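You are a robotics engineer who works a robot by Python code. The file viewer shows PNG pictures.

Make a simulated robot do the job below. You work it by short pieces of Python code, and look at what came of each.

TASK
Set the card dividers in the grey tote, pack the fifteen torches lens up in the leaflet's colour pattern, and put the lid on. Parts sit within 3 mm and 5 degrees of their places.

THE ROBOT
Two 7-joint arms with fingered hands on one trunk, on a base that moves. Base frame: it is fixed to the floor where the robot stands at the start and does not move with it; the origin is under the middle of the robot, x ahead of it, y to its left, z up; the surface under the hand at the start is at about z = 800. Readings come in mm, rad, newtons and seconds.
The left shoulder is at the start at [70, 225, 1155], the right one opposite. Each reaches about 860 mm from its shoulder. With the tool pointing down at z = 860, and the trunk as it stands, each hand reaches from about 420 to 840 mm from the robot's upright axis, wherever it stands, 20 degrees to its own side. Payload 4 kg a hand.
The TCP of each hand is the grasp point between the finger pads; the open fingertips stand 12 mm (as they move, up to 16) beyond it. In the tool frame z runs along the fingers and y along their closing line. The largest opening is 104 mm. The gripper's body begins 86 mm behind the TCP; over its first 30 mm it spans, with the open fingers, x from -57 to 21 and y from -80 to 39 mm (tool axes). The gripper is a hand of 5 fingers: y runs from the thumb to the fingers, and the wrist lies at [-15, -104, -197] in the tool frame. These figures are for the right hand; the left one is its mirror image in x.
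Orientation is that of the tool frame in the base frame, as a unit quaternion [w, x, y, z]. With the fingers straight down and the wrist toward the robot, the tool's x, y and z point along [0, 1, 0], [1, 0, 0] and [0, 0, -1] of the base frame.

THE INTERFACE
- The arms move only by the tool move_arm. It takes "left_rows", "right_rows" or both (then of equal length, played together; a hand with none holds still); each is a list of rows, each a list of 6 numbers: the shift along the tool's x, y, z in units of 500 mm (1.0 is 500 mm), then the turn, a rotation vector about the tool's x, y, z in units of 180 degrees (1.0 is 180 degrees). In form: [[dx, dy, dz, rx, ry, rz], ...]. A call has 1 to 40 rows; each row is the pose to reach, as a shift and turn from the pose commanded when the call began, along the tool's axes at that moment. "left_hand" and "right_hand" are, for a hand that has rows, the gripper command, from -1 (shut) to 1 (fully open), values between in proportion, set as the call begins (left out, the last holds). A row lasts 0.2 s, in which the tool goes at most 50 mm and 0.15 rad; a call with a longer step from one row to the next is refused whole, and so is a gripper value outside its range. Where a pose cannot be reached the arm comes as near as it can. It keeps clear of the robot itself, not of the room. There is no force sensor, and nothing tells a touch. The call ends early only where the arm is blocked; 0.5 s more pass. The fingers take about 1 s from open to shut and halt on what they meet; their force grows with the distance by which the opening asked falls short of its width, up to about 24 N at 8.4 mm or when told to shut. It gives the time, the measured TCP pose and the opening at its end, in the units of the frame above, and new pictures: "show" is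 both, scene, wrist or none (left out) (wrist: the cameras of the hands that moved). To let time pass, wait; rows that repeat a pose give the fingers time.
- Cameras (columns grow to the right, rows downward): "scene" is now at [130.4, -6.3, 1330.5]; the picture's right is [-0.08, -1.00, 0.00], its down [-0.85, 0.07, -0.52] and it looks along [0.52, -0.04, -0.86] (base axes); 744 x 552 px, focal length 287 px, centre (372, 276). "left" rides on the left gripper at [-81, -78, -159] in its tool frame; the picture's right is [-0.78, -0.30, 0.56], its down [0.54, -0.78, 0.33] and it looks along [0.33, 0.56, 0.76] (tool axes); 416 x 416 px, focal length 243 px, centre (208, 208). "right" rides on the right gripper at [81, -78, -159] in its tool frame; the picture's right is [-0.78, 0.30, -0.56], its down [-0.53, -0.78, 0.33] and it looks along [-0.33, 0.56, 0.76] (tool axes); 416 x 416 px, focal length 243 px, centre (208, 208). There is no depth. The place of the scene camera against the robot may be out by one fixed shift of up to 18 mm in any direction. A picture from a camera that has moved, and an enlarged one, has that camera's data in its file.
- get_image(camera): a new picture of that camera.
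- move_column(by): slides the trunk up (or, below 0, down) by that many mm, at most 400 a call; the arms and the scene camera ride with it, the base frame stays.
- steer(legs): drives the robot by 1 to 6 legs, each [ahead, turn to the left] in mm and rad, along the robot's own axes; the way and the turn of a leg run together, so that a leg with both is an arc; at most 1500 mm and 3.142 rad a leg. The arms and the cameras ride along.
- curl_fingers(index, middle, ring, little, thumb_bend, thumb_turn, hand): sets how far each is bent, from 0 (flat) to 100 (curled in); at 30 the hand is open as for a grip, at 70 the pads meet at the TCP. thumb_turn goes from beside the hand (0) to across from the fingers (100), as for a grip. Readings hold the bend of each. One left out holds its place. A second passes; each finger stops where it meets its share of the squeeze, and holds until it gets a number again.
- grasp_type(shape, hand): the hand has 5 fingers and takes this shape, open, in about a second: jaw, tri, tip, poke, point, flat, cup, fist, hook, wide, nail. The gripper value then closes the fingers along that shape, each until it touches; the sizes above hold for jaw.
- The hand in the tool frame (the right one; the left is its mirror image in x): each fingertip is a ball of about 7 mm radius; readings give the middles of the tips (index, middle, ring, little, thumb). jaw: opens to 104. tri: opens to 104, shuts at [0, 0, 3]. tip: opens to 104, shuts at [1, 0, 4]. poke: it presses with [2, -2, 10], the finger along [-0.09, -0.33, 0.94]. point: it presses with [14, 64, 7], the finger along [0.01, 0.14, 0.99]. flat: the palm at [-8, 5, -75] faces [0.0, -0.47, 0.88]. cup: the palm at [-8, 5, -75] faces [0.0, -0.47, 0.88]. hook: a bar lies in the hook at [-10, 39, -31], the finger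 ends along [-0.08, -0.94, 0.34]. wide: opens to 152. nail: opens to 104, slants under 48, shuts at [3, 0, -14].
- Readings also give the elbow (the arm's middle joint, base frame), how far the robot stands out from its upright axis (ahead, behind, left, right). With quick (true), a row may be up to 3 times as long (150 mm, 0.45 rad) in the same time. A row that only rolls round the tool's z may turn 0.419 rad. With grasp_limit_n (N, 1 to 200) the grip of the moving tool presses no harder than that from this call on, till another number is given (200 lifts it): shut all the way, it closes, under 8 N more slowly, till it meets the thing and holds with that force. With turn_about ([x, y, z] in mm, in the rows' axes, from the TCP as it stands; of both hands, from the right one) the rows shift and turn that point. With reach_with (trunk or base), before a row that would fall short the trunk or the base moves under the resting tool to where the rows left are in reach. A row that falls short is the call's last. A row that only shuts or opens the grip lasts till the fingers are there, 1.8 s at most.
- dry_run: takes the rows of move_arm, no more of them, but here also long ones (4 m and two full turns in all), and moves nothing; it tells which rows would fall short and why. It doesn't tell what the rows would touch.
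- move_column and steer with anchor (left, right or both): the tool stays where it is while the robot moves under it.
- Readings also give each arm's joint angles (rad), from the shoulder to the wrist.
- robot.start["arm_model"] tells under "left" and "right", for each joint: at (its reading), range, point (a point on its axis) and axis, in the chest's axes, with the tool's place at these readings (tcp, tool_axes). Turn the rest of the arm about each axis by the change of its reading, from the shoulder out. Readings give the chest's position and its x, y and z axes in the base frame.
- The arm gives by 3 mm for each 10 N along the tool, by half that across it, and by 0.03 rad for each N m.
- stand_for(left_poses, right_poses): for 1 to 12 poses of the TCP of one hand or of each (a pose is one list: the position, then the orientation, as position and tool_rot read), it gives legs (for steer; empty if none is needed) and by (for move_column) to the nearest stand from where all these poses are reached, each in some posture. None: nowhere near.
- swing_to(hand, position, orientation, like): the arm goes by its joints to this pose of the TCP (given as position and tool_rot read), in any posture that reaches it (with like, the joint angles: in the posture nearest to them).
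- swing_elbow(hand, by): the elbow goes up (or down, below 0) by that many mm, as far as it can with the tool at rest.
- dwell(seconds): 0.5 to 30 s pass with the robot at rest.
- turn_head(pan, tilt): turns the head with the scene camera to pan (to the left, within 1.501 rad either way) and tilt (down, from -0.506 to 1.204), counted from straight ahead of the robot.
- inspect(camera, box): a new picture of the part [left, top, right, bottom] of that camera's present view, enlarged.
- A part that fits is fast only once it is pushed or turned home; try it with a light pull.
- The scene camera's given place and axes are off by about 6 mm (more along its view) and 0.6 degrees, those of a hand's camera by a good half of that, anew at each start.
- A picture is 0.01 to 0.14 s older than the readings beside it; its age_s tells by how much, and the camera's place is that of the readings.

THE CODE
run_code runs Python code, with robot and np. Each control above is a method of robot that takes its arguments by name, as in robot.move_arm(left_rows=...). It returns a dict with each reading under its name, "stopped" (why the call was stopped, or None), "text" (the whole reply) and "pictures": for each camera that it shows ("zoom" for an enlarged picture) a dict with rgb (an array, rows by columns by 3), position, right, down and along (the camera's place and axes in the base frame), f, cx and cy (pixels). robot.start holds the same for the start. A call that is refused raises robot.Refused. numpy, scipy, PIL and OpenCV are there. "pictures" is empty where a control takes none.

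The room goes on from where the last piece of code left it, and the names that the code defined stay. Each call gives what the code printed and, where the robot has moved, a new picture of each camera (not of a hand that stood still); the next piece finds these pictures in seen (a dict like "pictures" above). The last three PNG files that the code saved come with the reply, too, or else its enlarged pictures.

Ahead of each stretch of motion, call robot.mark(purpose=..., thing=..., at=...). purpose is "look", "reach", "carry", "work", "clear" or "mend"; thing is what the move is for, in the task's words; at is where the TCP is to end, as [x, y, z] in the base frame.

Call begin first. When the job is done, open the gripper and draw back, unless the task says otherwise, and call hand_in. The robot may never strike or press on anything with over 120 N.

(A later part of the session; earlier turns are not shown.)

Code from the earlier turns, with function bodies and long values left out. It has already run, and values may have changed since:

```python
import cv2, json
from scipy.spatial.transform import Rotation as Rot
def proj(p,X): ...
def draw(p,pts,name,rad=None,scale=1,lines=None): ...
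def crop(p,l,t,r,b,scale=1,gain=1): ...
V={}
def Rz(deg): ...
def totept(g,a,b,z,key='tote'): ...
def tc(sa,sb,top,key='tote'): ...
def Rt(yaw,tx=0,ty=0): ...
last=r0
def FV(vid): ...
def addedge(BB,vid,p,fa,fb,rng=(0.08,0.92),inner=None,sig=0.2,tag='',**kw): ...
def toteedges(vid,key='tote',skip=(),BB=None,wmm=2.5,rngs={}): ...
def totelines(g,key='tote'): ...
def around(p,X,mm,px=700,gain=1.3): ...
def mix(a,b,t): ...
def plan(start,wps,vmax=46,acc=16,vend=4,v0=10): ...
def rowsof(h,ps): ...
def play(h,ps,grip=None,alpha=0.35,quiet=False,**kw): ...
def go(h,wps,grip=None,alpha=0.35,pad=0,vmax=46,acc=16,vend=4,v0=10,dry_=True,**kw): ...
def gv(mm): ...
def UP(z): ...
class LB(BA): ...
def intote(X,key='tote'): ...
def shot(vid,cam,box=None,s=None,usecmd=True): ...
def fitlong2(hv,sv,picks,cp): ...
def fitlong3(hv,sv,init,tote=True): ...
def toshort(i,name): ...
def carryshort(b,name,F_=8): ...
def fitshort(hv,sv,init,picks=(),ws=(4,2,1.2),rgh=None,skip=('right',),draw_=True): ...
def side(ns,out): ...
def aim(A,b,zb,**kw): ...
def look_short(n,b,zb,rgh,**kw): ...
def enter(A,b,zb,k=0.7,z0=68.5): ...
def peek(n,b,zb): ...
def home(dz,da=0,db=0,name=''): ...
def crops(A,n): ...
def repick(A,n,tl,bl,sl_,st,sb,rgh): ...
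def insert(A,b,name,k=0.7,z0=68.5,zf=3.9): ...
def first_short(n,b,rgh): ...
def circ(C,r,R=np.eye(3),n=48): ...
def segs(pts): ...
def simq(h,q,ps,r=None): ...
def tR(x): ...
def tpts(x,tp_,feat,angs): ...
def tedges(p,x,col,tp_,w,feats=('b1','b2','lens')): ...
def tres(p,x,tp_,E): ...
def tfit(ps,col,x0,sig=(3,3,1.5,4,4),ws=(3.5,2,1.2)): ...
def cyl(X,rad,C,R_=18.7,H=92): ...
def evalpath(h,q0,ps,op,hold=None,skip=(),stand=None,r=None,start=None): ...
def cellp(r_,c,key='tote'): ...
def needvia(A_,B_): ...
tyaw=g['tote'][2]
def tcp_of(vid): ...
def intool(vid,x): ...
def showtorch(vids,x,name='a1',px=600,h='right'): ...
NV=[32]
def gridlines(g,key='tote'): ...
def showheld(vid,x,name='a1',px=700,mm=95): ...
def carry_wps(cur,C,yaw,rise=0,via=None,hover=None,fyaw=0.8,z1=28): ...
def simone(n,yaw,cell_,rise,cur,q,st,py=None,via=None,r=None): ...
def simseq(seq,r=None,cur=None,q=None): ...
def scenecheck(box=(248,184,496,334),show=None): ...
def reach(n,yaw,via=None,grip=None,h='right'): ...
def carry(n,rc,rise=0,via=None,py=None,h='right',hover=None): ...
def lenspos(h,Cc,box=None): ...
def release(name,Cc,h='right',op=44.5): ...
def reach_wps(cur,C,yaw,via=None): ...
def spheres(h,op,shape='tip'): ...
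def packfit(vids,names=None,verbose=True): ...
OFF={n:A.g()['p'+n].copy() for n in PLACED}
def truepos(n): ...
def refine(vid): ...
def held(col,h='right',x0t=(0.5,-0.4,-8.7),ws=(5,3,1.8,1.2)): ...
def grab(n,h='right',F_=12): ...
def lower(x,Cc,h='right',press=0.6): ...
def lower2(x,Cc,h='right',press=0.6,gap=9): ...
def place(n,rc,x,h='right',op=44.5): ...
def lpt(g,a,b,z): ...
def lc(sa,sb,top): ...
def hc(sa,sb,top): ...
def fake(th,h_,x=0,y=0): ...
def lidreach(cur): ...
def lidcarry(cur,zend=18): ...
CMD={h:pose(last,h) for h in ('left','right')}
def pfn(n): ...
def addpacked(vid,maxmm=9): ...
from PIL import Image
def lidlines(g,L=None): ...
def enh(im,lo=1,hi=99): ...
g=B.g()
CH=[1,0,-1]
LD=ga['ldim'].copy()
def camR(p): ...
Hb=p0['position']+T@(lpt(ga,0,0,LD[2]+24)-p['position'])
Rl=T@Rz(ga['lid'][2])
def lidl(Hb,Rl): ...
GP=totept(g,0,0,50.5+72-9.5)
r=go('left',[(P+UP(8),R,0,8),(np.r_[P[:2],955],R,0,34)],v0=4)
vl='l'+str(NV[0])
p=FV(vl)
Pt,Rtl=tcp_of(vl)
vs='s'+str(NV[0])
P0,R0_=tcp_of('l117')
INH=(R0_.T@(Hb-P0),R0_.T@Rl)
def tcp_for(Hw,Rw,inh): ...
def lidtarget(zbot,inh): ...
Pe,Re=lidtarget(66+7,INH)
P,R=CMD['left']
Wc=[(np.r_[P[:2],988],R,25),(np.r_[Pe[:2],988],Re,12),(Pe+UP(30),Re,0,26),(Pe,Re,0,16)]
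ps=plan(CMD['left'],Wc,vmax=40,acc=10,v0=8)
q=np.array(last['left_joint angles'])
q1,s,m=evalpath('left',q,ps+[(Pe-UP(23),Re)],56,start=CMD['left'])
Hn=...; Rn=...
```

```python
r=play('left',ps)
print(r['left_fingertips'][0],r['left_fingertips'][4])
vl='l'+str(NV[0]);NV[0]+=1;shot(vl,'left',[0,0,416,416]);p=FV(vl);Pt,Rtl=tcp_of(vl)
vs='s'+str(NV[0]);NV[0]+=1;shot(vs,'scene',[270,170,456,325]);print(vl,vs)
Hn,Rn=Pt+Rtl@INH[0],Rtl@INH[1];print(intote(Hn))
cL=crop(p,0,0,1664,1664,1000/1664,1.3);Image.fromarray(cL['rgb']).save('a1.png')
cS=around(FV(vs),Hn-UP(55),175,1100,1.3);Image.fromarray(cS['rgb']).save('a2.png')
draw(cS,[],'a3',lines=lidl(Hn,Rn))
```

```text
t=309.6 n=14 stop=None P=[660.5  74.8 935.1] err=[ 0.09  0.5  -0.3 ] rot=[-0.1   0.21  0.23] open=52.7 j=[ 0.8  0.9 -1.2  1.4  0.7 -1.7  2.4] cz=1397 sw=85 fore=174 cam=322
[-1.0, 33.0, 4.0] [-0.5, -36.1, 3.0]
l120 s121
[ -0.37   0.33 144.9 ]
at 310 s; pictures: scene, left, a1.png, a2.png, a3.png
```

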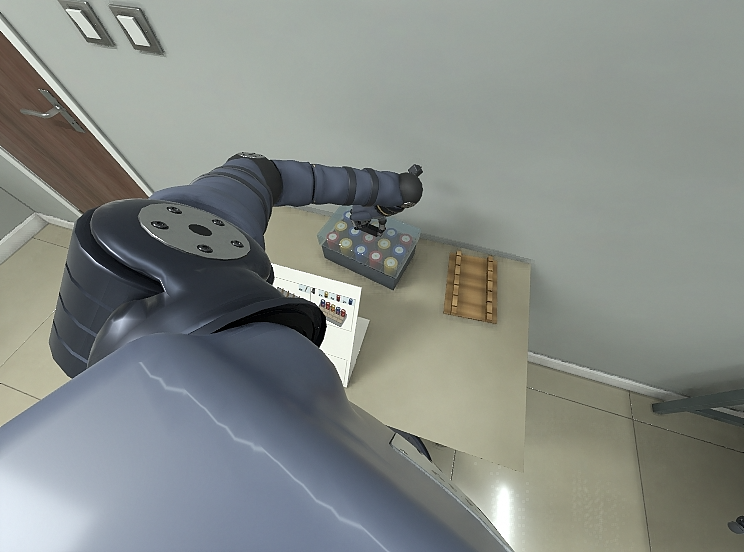

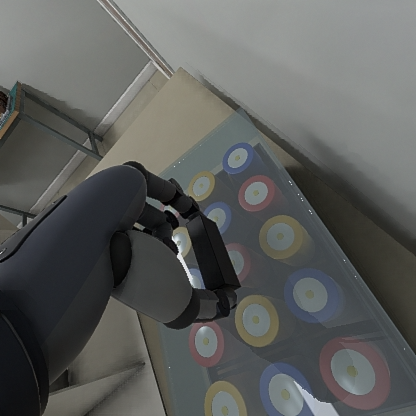

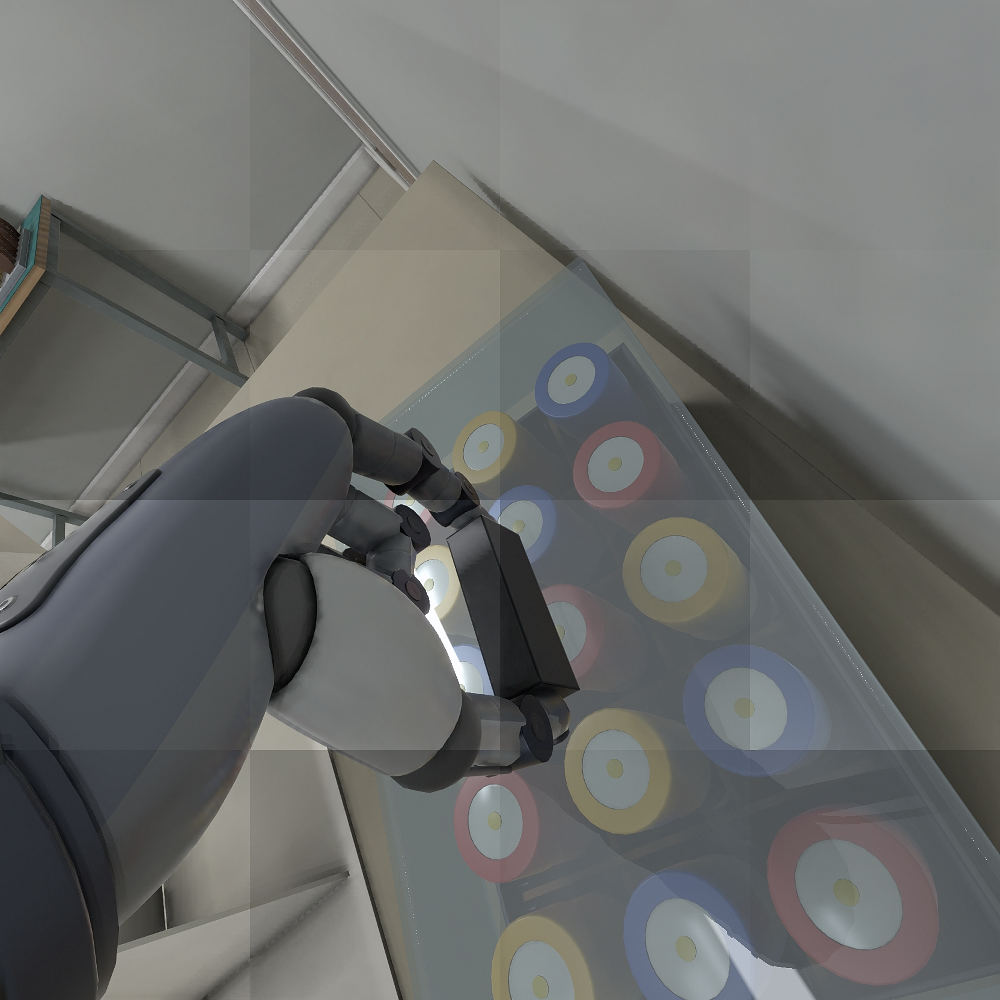

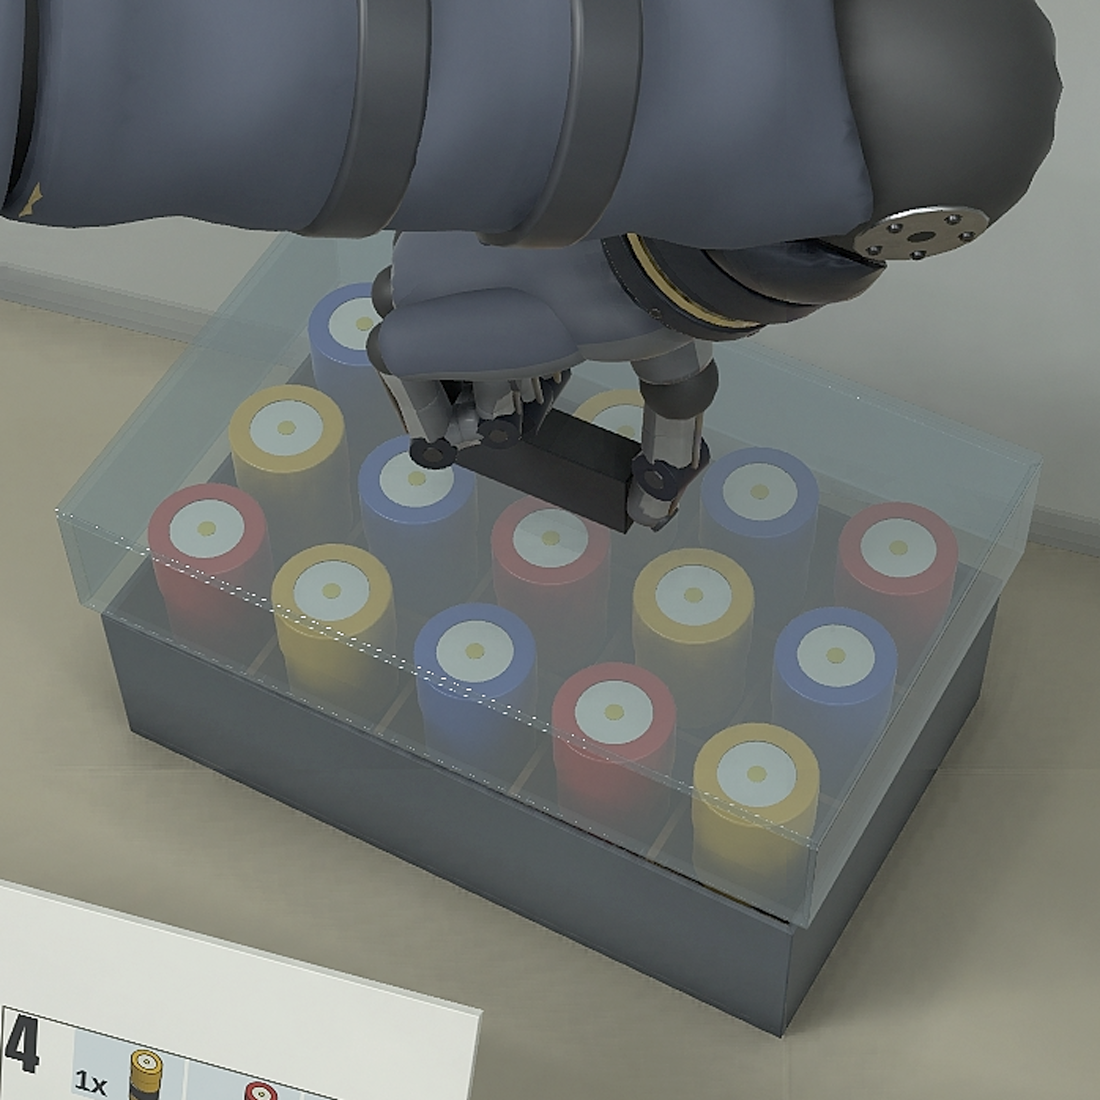

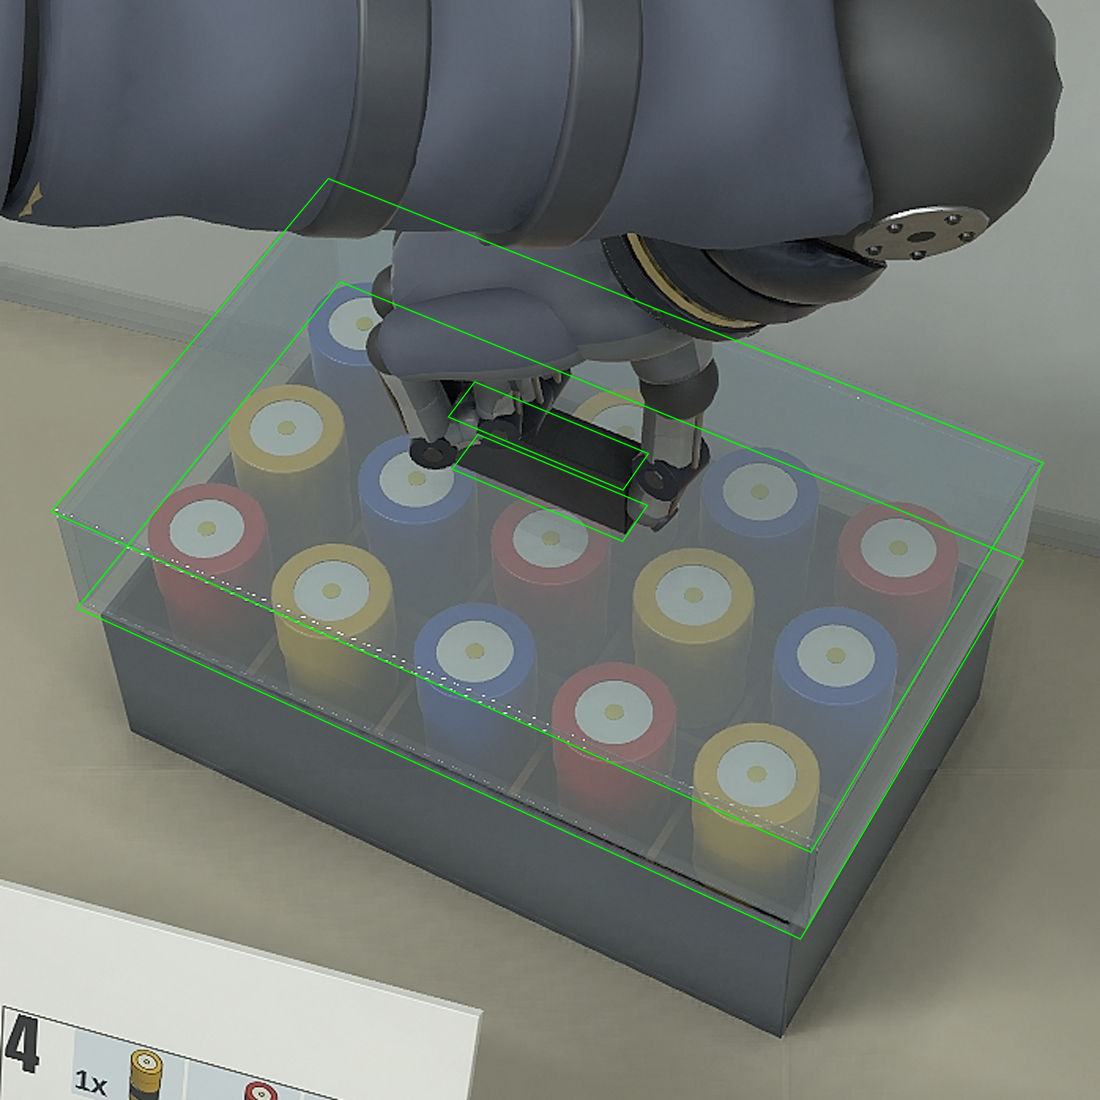

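```python
def montage(items,name,px=330,mm=14,cols=3):
    cs=[];ims=[]
    for p,X,lab in items:
        u,v=proj(p,X);rr=int(mm*p['f']/((np.array(X)-p['position'])@p['along']));sc=px/(2*rr)
        c=crop(p,int(u)-rr,int(v)-rr,int(u)+rr,int(v)+rr,sc,1.0);im=enh(c['rgb'],0.5,99);im=cv2.resize(im,(px,px)) if im.shape[:2]!=(px,px) else im
        im=im.copy();cv2.putText(im,lab,(4,14),0,0.5,(255,0,255),1);im[0]=0;im[:,0]=0;cs.append(c);ims.append(im)
    while len(ims)%cols: ims.append(np.zeros_like(ims[0]))
    Image.fromarray(np.vstack([np.hstack(ims[i:i+cols]) for i in range(0,len(ims),cols)])).save(name+'.png')
    def pick(u,v):
        i=int(v//px)*cols+int(u//px);return cs[i],(u%px,v%px)
    return pick
def LP(Hn,Rn,k,kind='l'):
    return Hn+Rn@(np.array([k[0]*LD[0]/2,k[1]*LD[1]/2,-24-LD[2]*(1-k[2])]) if kind=='l' else np.array([k[0]*8,k[1]*30,-24*(1-k[2])]))
pS=FV('s121');pL=FV('l120')
pk1=montage([(pS,LP(Hn,Rn,k),str(k)) for k in [(-1,1,1),(-1,-1,1),(1,-1,1),(-1,1,0),(-1,-1,0),(1,-1,0)]]+[(pS,LP(Hn,Rn,(-1,-1,0),'h'),'h--0'),(pS,totept(g,-76.6,-125.6,0),'tote'),(pS,totept(g,-76.6,125.6,0),'tote')],'a1')
pk2=montage([(pL,LP(Hn,Rn,k),str(k)) for k in [(1,1,1),(1,1,0)]]+[(pL,LP(Hn,Rn,k,'h'),'h'+str(k)) for k in [(1,1,1),(-1,1,1),(1,1,0),(1,-1,1),(1,-1,0),(-1,-1,1)]],'a2',mm=10)
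```

```text
at 310 s; pictures: a1.png, a2.png
```

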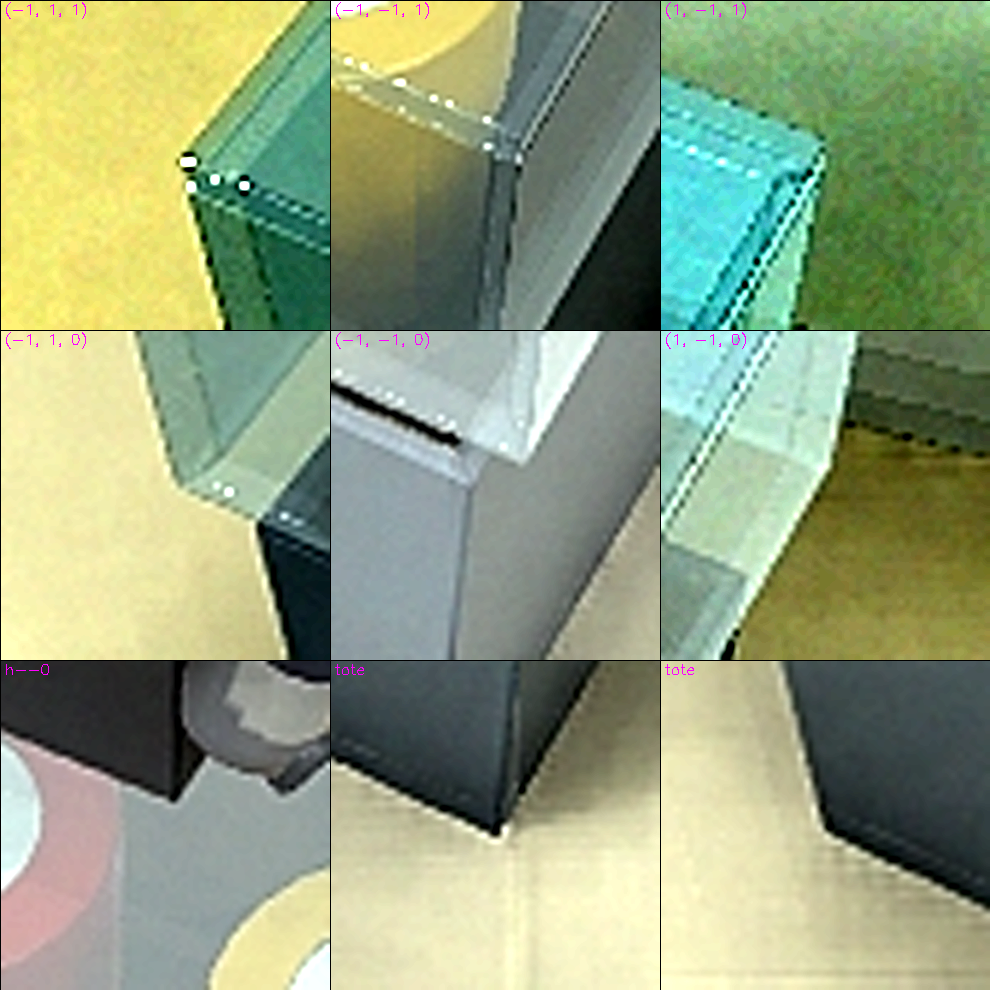

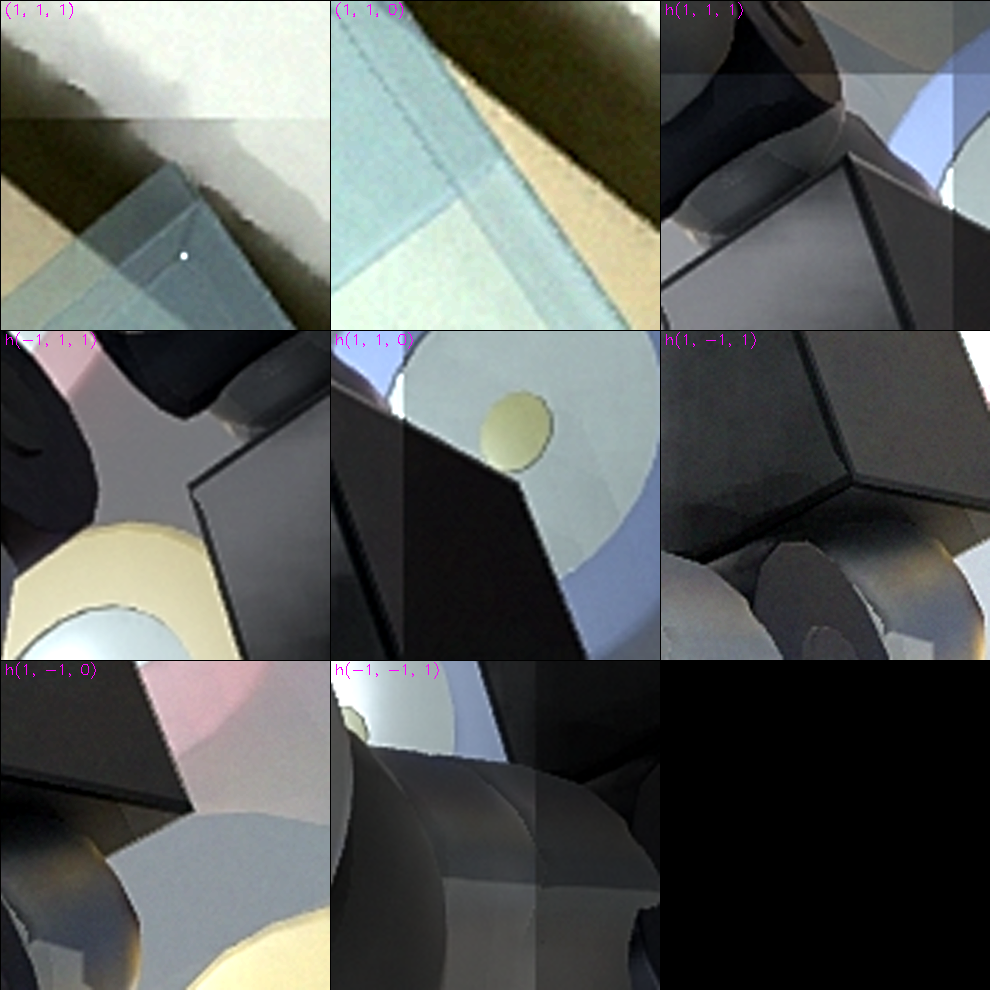

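```python
def lidpose(g_):
    x_=g_['LP'];Rw=Rz(g_['tote'][2])@Rot.from_rotvec(np.radians(x_[3:])).as_matrix()
    return totept(g_,*x_[:3]),Rw      # centre of the skirt's bottom rim
def Lf(k,kind='l'):
    def f(g_):
        C,Rw=lidpose(g_);d=g_['ldim']
        return C+Rw@(np.array([k[0]*d[0]/2,k[1]*d[1]/2,d[2]*k[2]]) if kind=='l' else np.array([k[0]*8,k[1]*30,d[2]+24*k[2]]))
    return f
def bulb(p,X,rmm=3):
    # yellow bulb inside the pale lens, seen through the lid
    u,v=proj(p,X);k=p['f']/((X-p['position'])@p['along']);r_=int((rmm+3.5)*k)+1;H,W=p['rgb'].shape[:2]
    if not(r_<u<W-r_ and r_<v<H-r_): return None
    l,t=int(u)-r_,int(v)-r_;s=cv2.GaussianBlur(p['rgb'][t:t+2*r_,l:l+2*r_].astype(np.float32),(0,0),0.8);y=(s[...,0]+s[...,1])/2-s[...,2]
    m=np.median(y);mx=np.percentile(y,97)
    if mx-m<12 or s.mean(2).min()<60: return None
    n,lab,st,ce=cv2.connectedComponentsWithStats((y>(m+mx)/2).astype(np.uint8))
    c=[i for i in range(1,n) if st[i,0]>0 and st[i,1]>0 and st[i,0]+st[i,2]<2*r_ and st[i,1]+st[i,3]<2*r_ and 8<st[i,4]/k**2<40]
    if len(c)!=1: return None
    return ce[c[0]]+[l+.5,t+.5]
def lidfit(vs,vl,picks,x0,edges=True):
    A=LB([vs,vl]);A.P['v_'+vl][2]=np.array([1.2]*3+[3.]*3);A.add('LP',x0,20);A.add('ldim',LD,0.5)
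    for v,(c,uv),f,s_ in picks: A.ob(v,c,uv,f,s_,str(uv))
    for v in (vs,vl):
        p=FV(v);k=0
        for n in OFF:
            X=truepos(n);o=bulb(p,X)
            if o is not None: A.ob(v,p,o,(lambda X:lambda g:X)(X),0.2 if v==vs else 0.4,n);k+=1
        print(v,k,'bulbs')
    toteedges(vs,BB=A,skip=('far','left'),wmm=2)
    A.solve();ga=A.g();print('LP',ga['LP'],'sd',A.sd['LP'],'ldim',ga['ldim'],'dv',ga['v_'+vl],ga['v_'+vs])
    return A
picks=[('s121',pk1(*uv),Lf(*k),s_) for uv,k,s_ in [((181,158),((-1,1,1),),.2),((519,135),((-1,-1,1),),.4),((828,143),((1,-1,1),),.2),((177,485),((-1,1,0),),.2),((523,466),((-1,-1,0),),.2),((832,467),((1,-1,0),),.2),((174,804),((-1,-1,0),'h'),.2)]]
picks+=[('s121',pk1(501,838),tc(-1,-1,0,'tote'),.2),('s121',pk1(826,833),tc(-1,1,0,'tote'),.2),('s121',pk1(470,486),tc(-1,-1,1,'tote'),.25)]
picks+=[('l120',pk2(*uv),Lf(*k),s_) for uv,k,s_ in [((174,159),((1,1,1),),.25),((505,155),((1,1,0),),.6),((848,153),((1,1,1),'h'),.25),((188,485),((-1,1,1),'h'),.25),((519,483),((1,1,0),'h'),.25),((854,482),((1,-1,1),'h'),.3),((195,811),((1,-1,0),'h'),.25)]]
A=lidfit('s121','l120',picks,[0,0,73,0,0,0])
n0=len(A.obs)
for it in range(2):
    A.obs=A.obs[:n0];ga=A.g();C=lidpose(ga)[0]+UP(48);p=A.fix(V['l120'],'left','l120')
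    print(addedge(A,'l120',p,Lf((1,1,1)),Lf((1,-1,1)),rng=(0.03,0.75),inner=C,tag='far',wmm=1.5,ch=CH),
     addedge(A,'l120',p,Lf((1,1,1)),Lf((-1,1,1)),rng=(0.05,0.55),inner=C,tag='left',wmm=1.5,ch=CH),
     addedge(A,'l120',p,Lf((-1,1,1)),Lf((-1,-1,1)),rng=(0.72,0.95),inner=C,tag='near',wmm=2,ch=CH))
    A.solve();ga=A.g();print(ga['LP'],A.sd['LP'],ga['ldim'])
def lidlines2(ga):
    L=[]
    for kind in 'lh':
        for z in (0,1):
            c=[Lf((a,b,z),kind)(ga) for a,b in [(1,1),(1,-1),(-1,-1),(-1,1)]];L+=[(c[i],c[(i+1)%4]) for i in range(4)]
    return L
draw(around(A.fix(V['s121'],'scene','s121'),Hn-UP(55),175,1000,1.3),[truepos(n) for n in OFF],'a1',lines=lidlines2(ga))
draw(crop(A.fix(V['l120'],'left','l120'),0,0,1664,1664,1000/1664,1.3),[truepos(n) for n in OFF],'a2',lines=lidlines2(ga)+totelines(g)[4:])
print([np.round(intote(Lf((a,b,0))(ga)),1) for a,b in [(1,1),(1,-1),(-1,-1),(-1,1)]])
```

```text
s121 11 bulbs
l120 9 bulbs
s121 near:0.6,0.6(40) right:-0.1,-0.1(40)
rms 0.21422002435929555
LP [ 2.55  0.82 72.55 -0.09  0.17  0.58] sd [0.25 0.2  0.45 0.14 0.24 0.1 ] ldim [162.28 259.92  48.07] dv [ 0.87 -1.14 -0.09  0.27  0.24 -1.07] [ 0.05 -0.02  0.07  0.52  0.24 -0.09]
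far:-0.0,0.1(40) left:0.1,-0.0(40) near:-0.4,-0.4(18)
rms 0.22759456502764058
[ 2.71  0.91 72.36 -0.06  0.01  0.57] [0.18 0.18 0.42 0.13 0.17 0.08] [162.17 259.88  48.11]
far:-0.0,-0.0(40) left:-0.0,0.1(40) near:-0.0,-0.0(18)
rms 0.22797519945758954
[ 2.71  0.92 72.36 -0.06  0.01  0.57] [0.18 0.18 0.42 0.13 0.17 0.08] [162.17 259.88  48.11]
[array([ 82.5, 131.7,  72.2]), array([  85.1, -128.2,   72.5]), array([ -77.1, -129.8,   72.5]), array([-79.7, 130. ,  72.2])]
at 310 s; pictures: a1.png, a2.png
```

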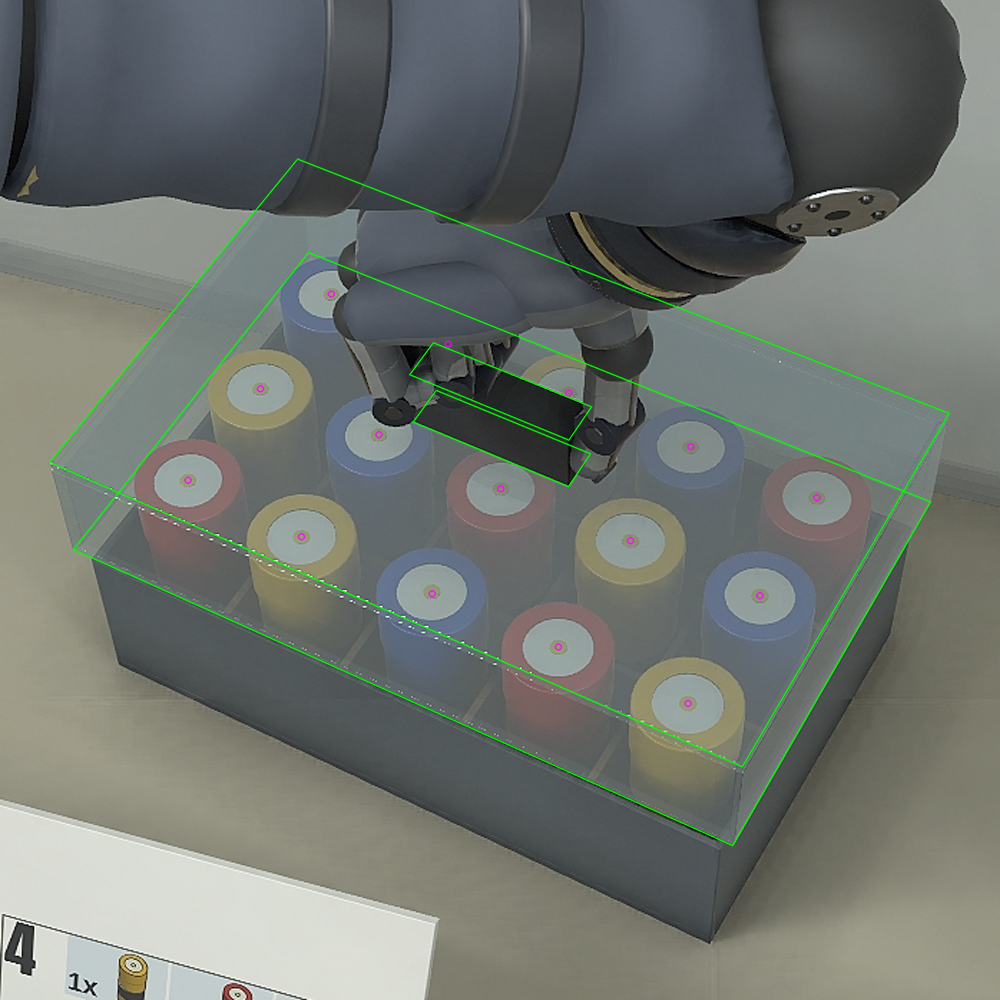

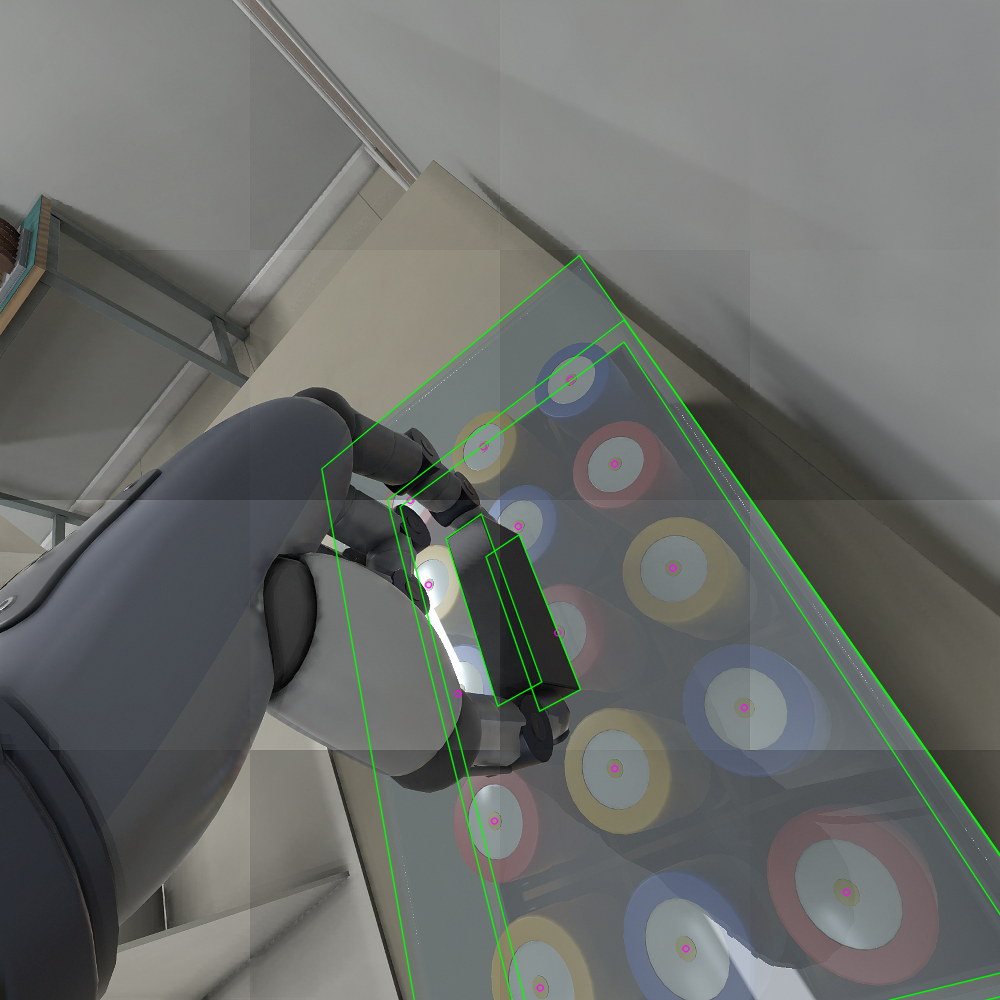

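```python
def lidmove(ga,z):
    C,Rw=lidpose(ga);Ct,Rtg=totept(g,0,0,z),Rz(g['tote'][2]);Rd=Rtg@Rw.T;P,R=CMD['left']
    return Ct+Rd@(P-C),Rd@R
gaP=ga;tg=lidmove(ga,68.8);print(tg[0]-CMD['left'][0])
r=play('left',[mix(CMD['left'],tg,0.7),tg],alpha=0.0)
def lidlook(x0):
    global vl,vs,pk1,pk2
    vl='l'+str(NV[0]);NV[0]+=1;shot(vl,'left',[0,0,416,416]);vs='s'+str(NV[0]);NV[0]+=1;shot(vs,'scene',[270,170,456,325]);print(vl,vs)
    gg={**g,'LP':np.array(x0,float),'ldim':LD};pS=FV(vs);pL=FV(vl)
    pk1=montage([(pS,Lf(k)(gg),str(k)) for k in [(-1,1,1),(-1,-1,1),(1,-1,1),(-1,1,0),(-1,-1,0),(1,-1,0)]]+[(pS,Lf((-1,-1,0),'h')(gg),'h--0'),(pS,totept(g,-76.6,-125.6,0),'tote'),(pS,totept(g,-76.6,125.6,0),'tote')],'a1')
    pk2=montage([(pL,Lf(k)(gg),str(k)) for k in [(1,1,1)]]+[(pL,Lf(k,'h')(gg),'h'+str(k)) for k in [(1,1,1),(-1,1,1),(1,1,0),(1,-1,1),(1,-1,0)]],'a2',mm=10)
LD=np.array([162.2,259.9,48.1]);lidlook([0,0,68.8,0,0,0])
```

```text
[-2.9   0.09 -3.56]
t=310.2 n=2 stop=None P=[658.5  75.  931.9] err=[0.96 0.44 0.17] rot=[ 0.02 -0.32  0.24] open=52.7 j=[ 0.7  0.9 -1.2  1.4  0.7 -1.7  2.4] cz=1397 sw=87 fore=173 cam=317
l122 s123
at 310 s; pictures: scene, left, a1.png, a2.png
```

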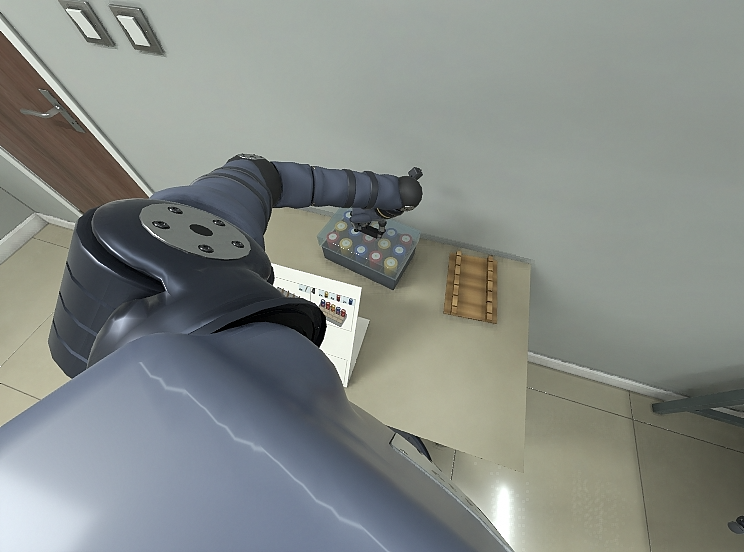

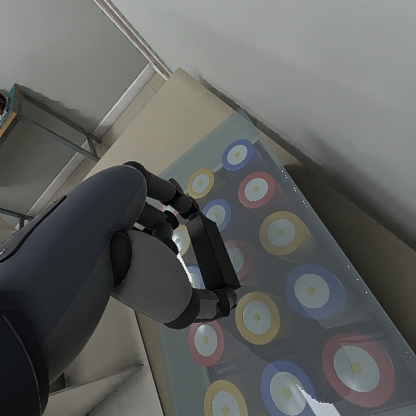

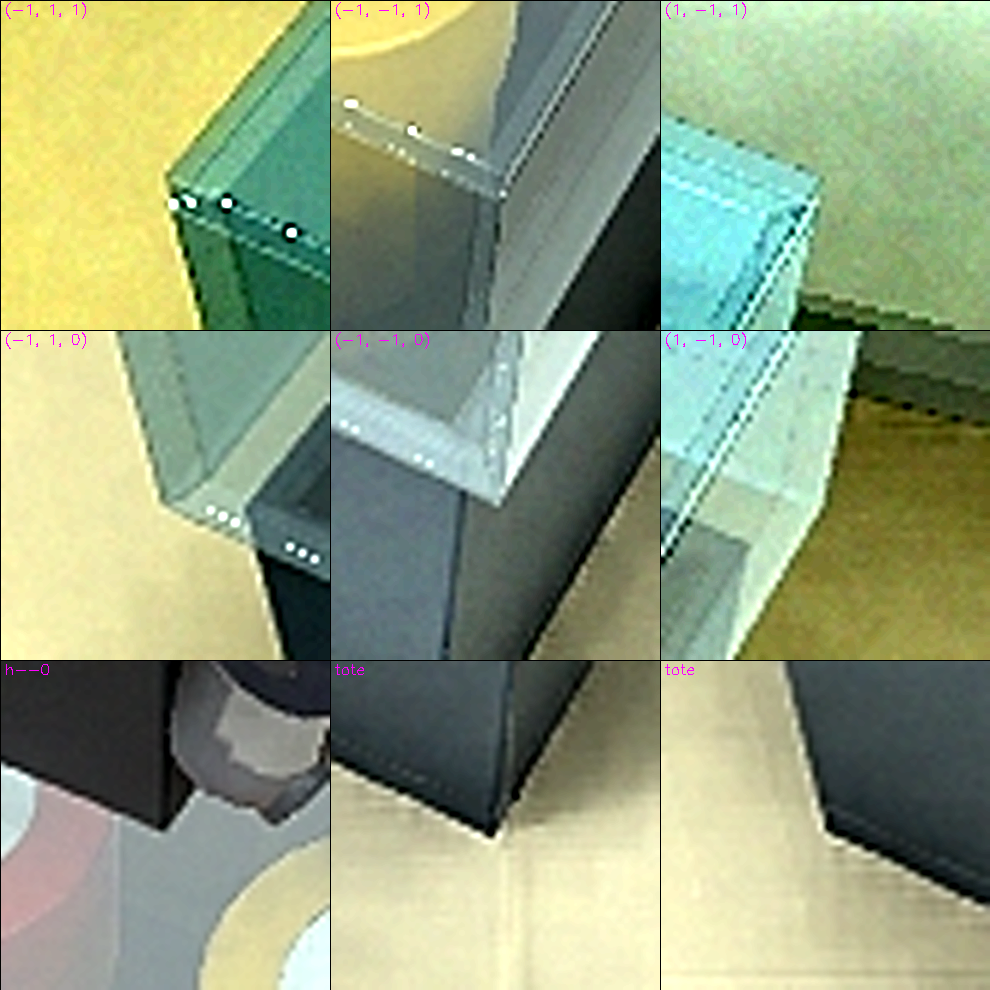

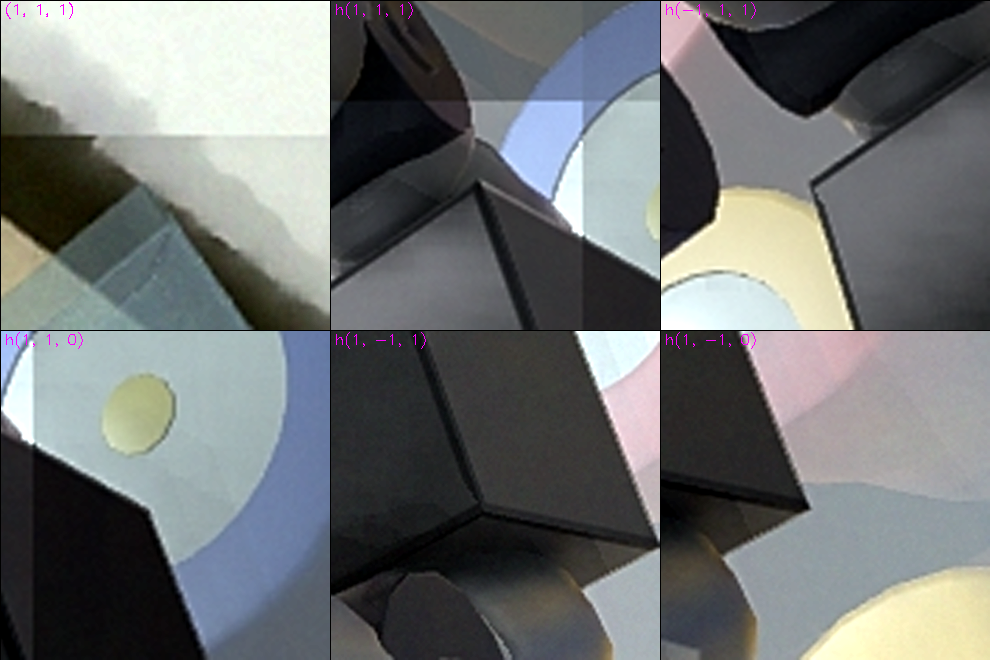

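```python
SK=[((-1,1,1),),((-1,-1,1),),((1,-1,1),),((-1,1,0),),((-1,-1,0),),((1,-1,0),),((-1,-1,0),'h')]
LKs=[((1,1,1),),((1,1,1),'h'),((-1,1,1),'h'),((1,1,0),'h'),((1,-1,1),'h'),((1,-1,0),'h')]
def lidsolve(us,ut,ul,x0):
    picks=[(vs,pk1(*uv),Lf(*k),.4 if k==((-1,-1,1),) else .2) for uv,k in zip(us,SK) if uv]
    picks+=[(vs,pk1(*ut[0]),tc(-1,-1,0,'tote'),.2),(vs,pk1(*ut[1]),tc(-1,1,0,'tote'),.2)]
    picks+=[(vl,pk2(*uv),Lf(*k),.25) for uv,k in zip(ul,LKs) if uv]
    A=lidfit(vs,vl,picks,x0);n0=len(A.obs)
    for it in range(2):
        A.obs=A.obs[:n0];ga=A.g();C=lidpose(ga)[0]+UP(48);p=A.fix(V[vl],'left',vl)
        print(addedge(A,vl,p,Lf((1,1,1)),Lf((1,-1,1)),rng=(0.03,0.75),inner=C,tag='far',wmm=1.5,ch=CH),
         addedge(A,vl,p,Lf((1,1,1)),Lf((-1,1,1)),rng=(0.05,0.55),inner=C,tag='left',wmm=1.5,ch=CH),
         addedge(A,vl,p,Lf((-1,1,1)),Lf((-1,-1,1)),rng=(0.72,0.95),inner=C,tag='near',wmm=2,ch=CH))
        A.solve();ga=A.g();print(ga['LP'],A.sd['LP'],ga['ldim'])
    print([np.round(intote(Lf((a,b,0))(ga)),1) for a,b in [(1,1),(1,-1),(-1,-1),(-1,1)]])
    draw(around(A.fix(V[vs],'scene',vs),totept(g,0,0,80),175,900,1.3),[truepos(n) for n in OFF],'a1',lines=lidlines2(ga))
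    return A,ga
A,ga=lidsolve([(165,181),(504,172),(825,180),(161,502),(498,508),(824,506),(164,834)],[(496,839),(828,832)],[(142,181),(479,180),(809,185),(150,511),(482,510),(811,509)],[0,0,68.8,0,0,0])
```

```text
s123 10 bulbs
l122 9 bulbs
s123 near:0.6,0.6(40) right:-0.1,-0.0(40)
rms 0.23952609894009208
LP [-0.12  0.09 68.66  0.12 -0.03  0.14] sd [0.26 0.21 0.48 0.15 0.25 0.11] ldim [162.04 260.15  47.93] dv [ 0.95 -0.48  0.28  1.05  0.02 -1.23] [ 0.02 -0.03  0.12  0.49  0.27 -0.24]
far:-0.2,-0.2(40) left:-0.1,0.0(40) near:-0.1,-0.1(18)
rms 0.2551518100712733
[-0.04  0.1  68.62  0.13 -0.06  0.14] [0.18 0.18 0.44 0.13 0.17 0.08] [162.17 260.08  47.94]
far:-0.1,-0.0(40) left:-0.1,0.1(40) near:-0.0,-0.0(18)
rms 0.2554230913872504
[-0.04  0.1  68.62  0.13 -0.06  0.14] [0.18 0.18 0.44 0.13 0.17 0.08] [162.17 260.08  47.94]
[array([ 80.7, 130.3,  69. ]), array([  81.4, -129.7,   68.4]), array([ -80.8, -130.1,   68.2]), array([-81.4, 129.9,  68.8])]
at 310 s; pictures: a1.png
```

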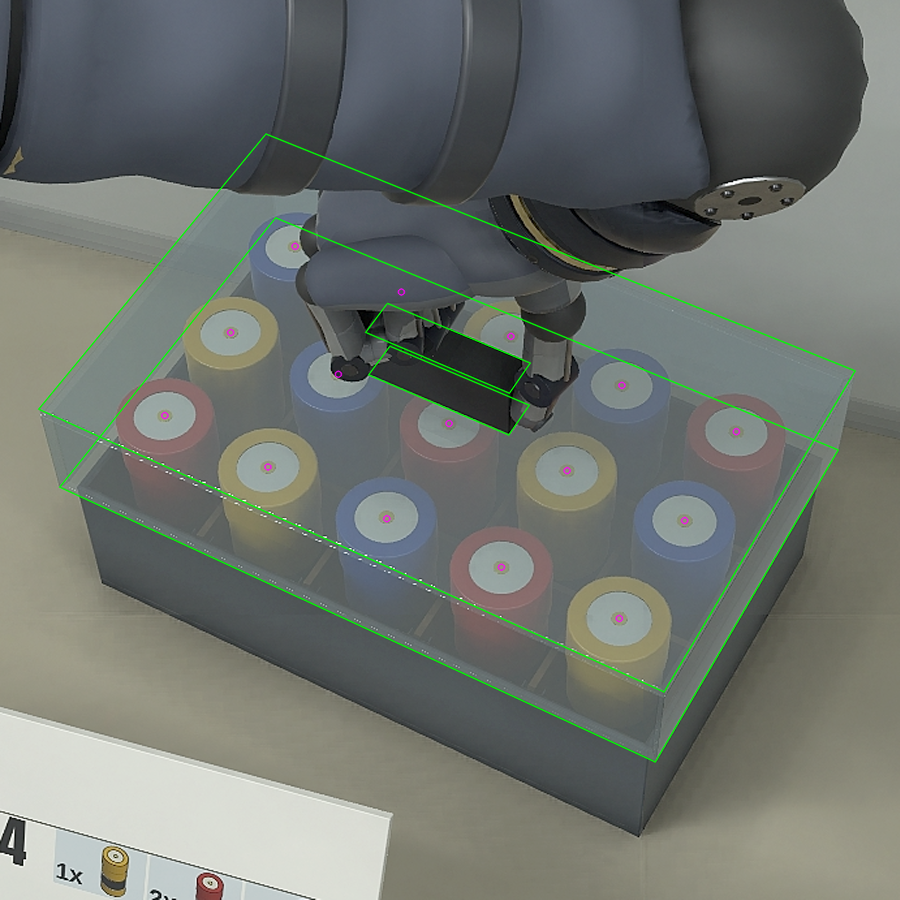

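```python
tg=lidmove(ga,61.0);P,R=CMD['left'];print(tg[0]-P)
r=play('left',[mix((P,R),tg,t) for t in (0.25,0.62,1.0)],alpha=0.0);print(r['left_fingertips'][0],r['left_fingertips'][4])
lidlook([0,0,61,0,0,0])
```

```text
[ 0.12  0.01 -7.62]
t=311.4 n=3 stop=None P=[657.4  75.6 923.9] err=[-0.26  1.02 -0.21] rot=[ 0.03  0.29 -0.2 ] open=53.2 j=[ 0.7  0.9 -1.2  1.4  0.7 -1.7  2.4] cz=1397 sw=86 fore=167 cam=317
[-1.0, 33.0, 4.0] [-0.7, -34.2, 3.3]
l124 s125
at 311 s; pictures: scene, left, a1.png, a2.png
```

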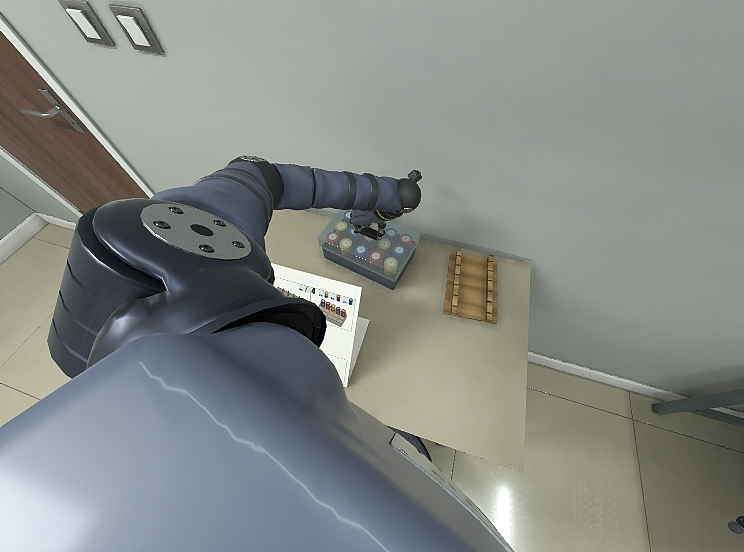

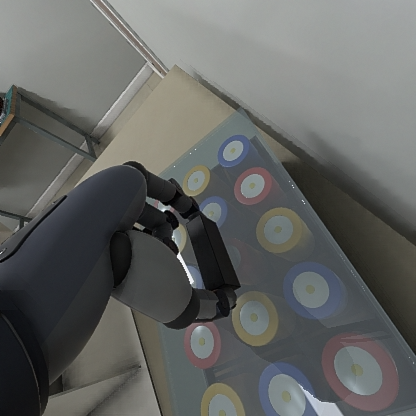

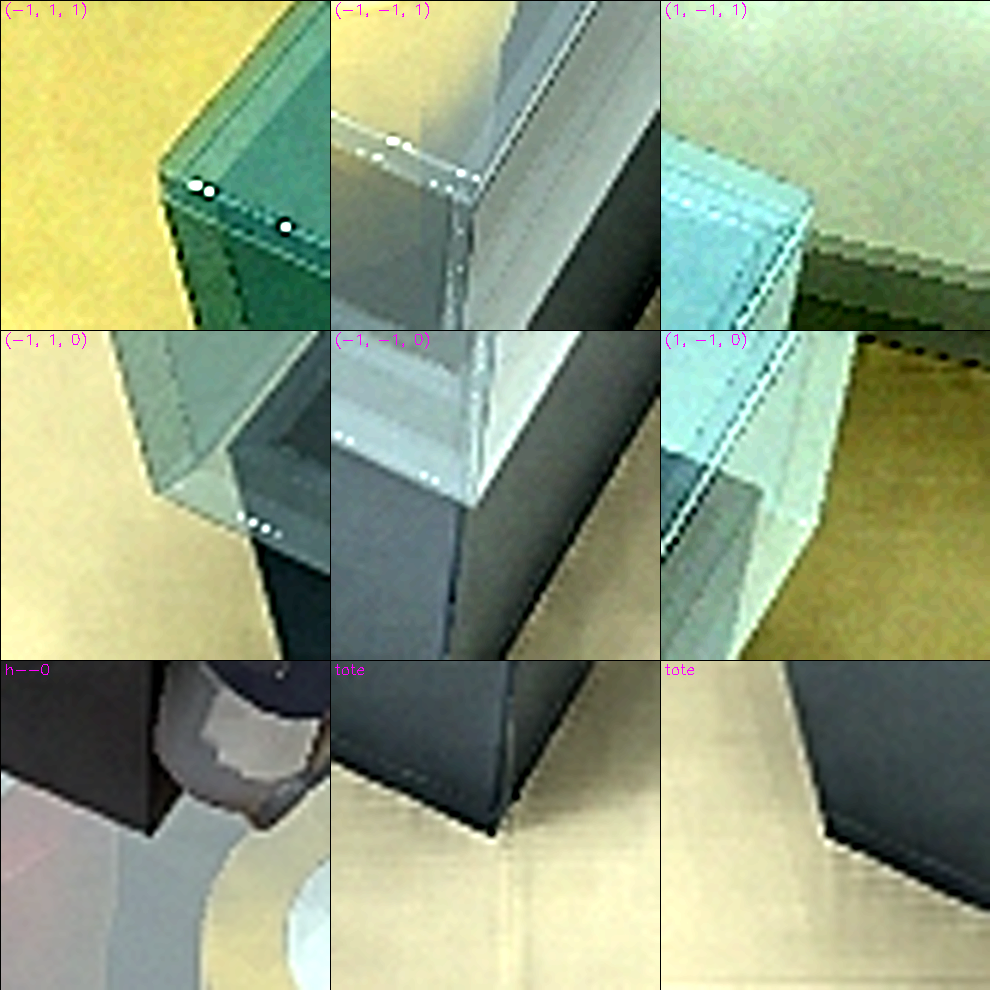

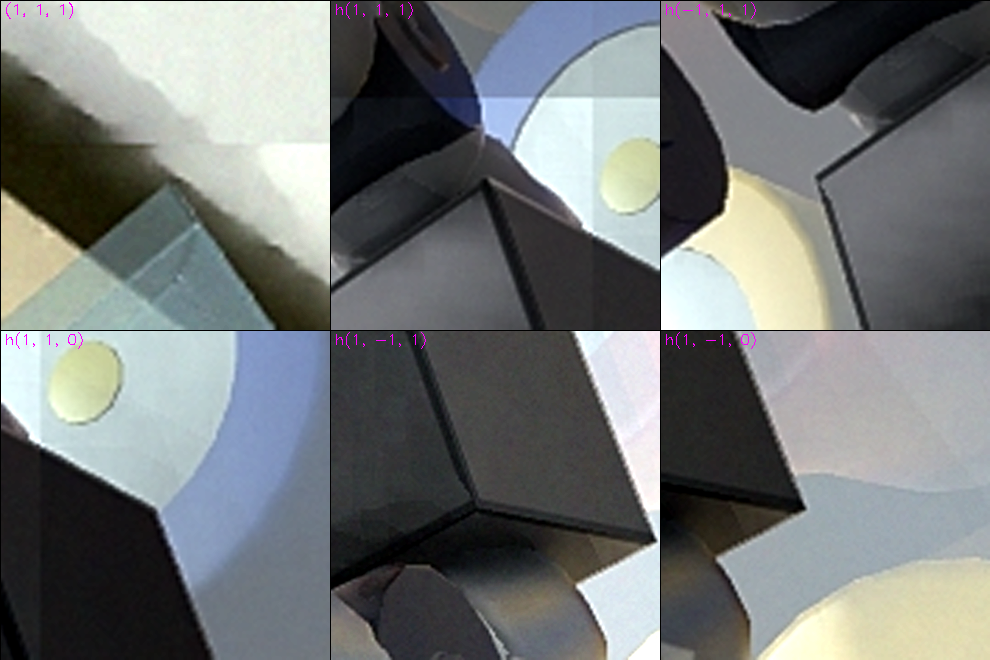

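```python
A,ga=lidsolve([(157,169),(475,179),(814,194),(154,492),(470,511),(818,523),(150,838)],[(495,839),(826,836)],[(170,180),(487,178),(816,178),(158,509),(477,507),(806,510)],[0,0,61,0,0,0])
```

```text
s125 10 bulbs
l124 9 bulbs
s125 near:0.6,0.6(40) right:-0.1,-0.1(40)
rms 0.19430491505825292
LP [-0.62  0.62 60.62 -0.11 -0.01 -0.51] sd [0.26 0.21 0.47 0.14 0.25 0.1 ] ldim [162.08 259.96  48.02] dv [ 0.4  -0.67  0.44  0.81  0.26  0.45] [ 0.01 -0.02  0.08  0.49  0.26 -0.29]
far:-0.0,-0.2(40) left:-0.0,0.0(40) near:-0.1,-0.1(18)
rms 0.19909415371780848
[-0.58  0.63 60.6  -0.09 -0.02 -0.49] [0.19 0.18 0.44 0.13 0.17 0.08] [162.18 259.91  48.03]
far:-0.0,-0.0(40) left:-0.1,0.0(40) near:-0.0,-0.0(18)
rms 0.19877541146500954
[-0.58  0.63 60.6  -0.09 -0.02 -0.49] [0.19 0.18 0.44 0.13 0.17 0.08] [162.18 259.91  48.03]
[array([ 81.6, 129.9,  60.4]), array([  79.4, -130. ,   60.8]), array([ -82.8, -128.6,   60.8]), array([-80.6, 131.3,  60.4])]
at 311 s; pictures: a1.png
```

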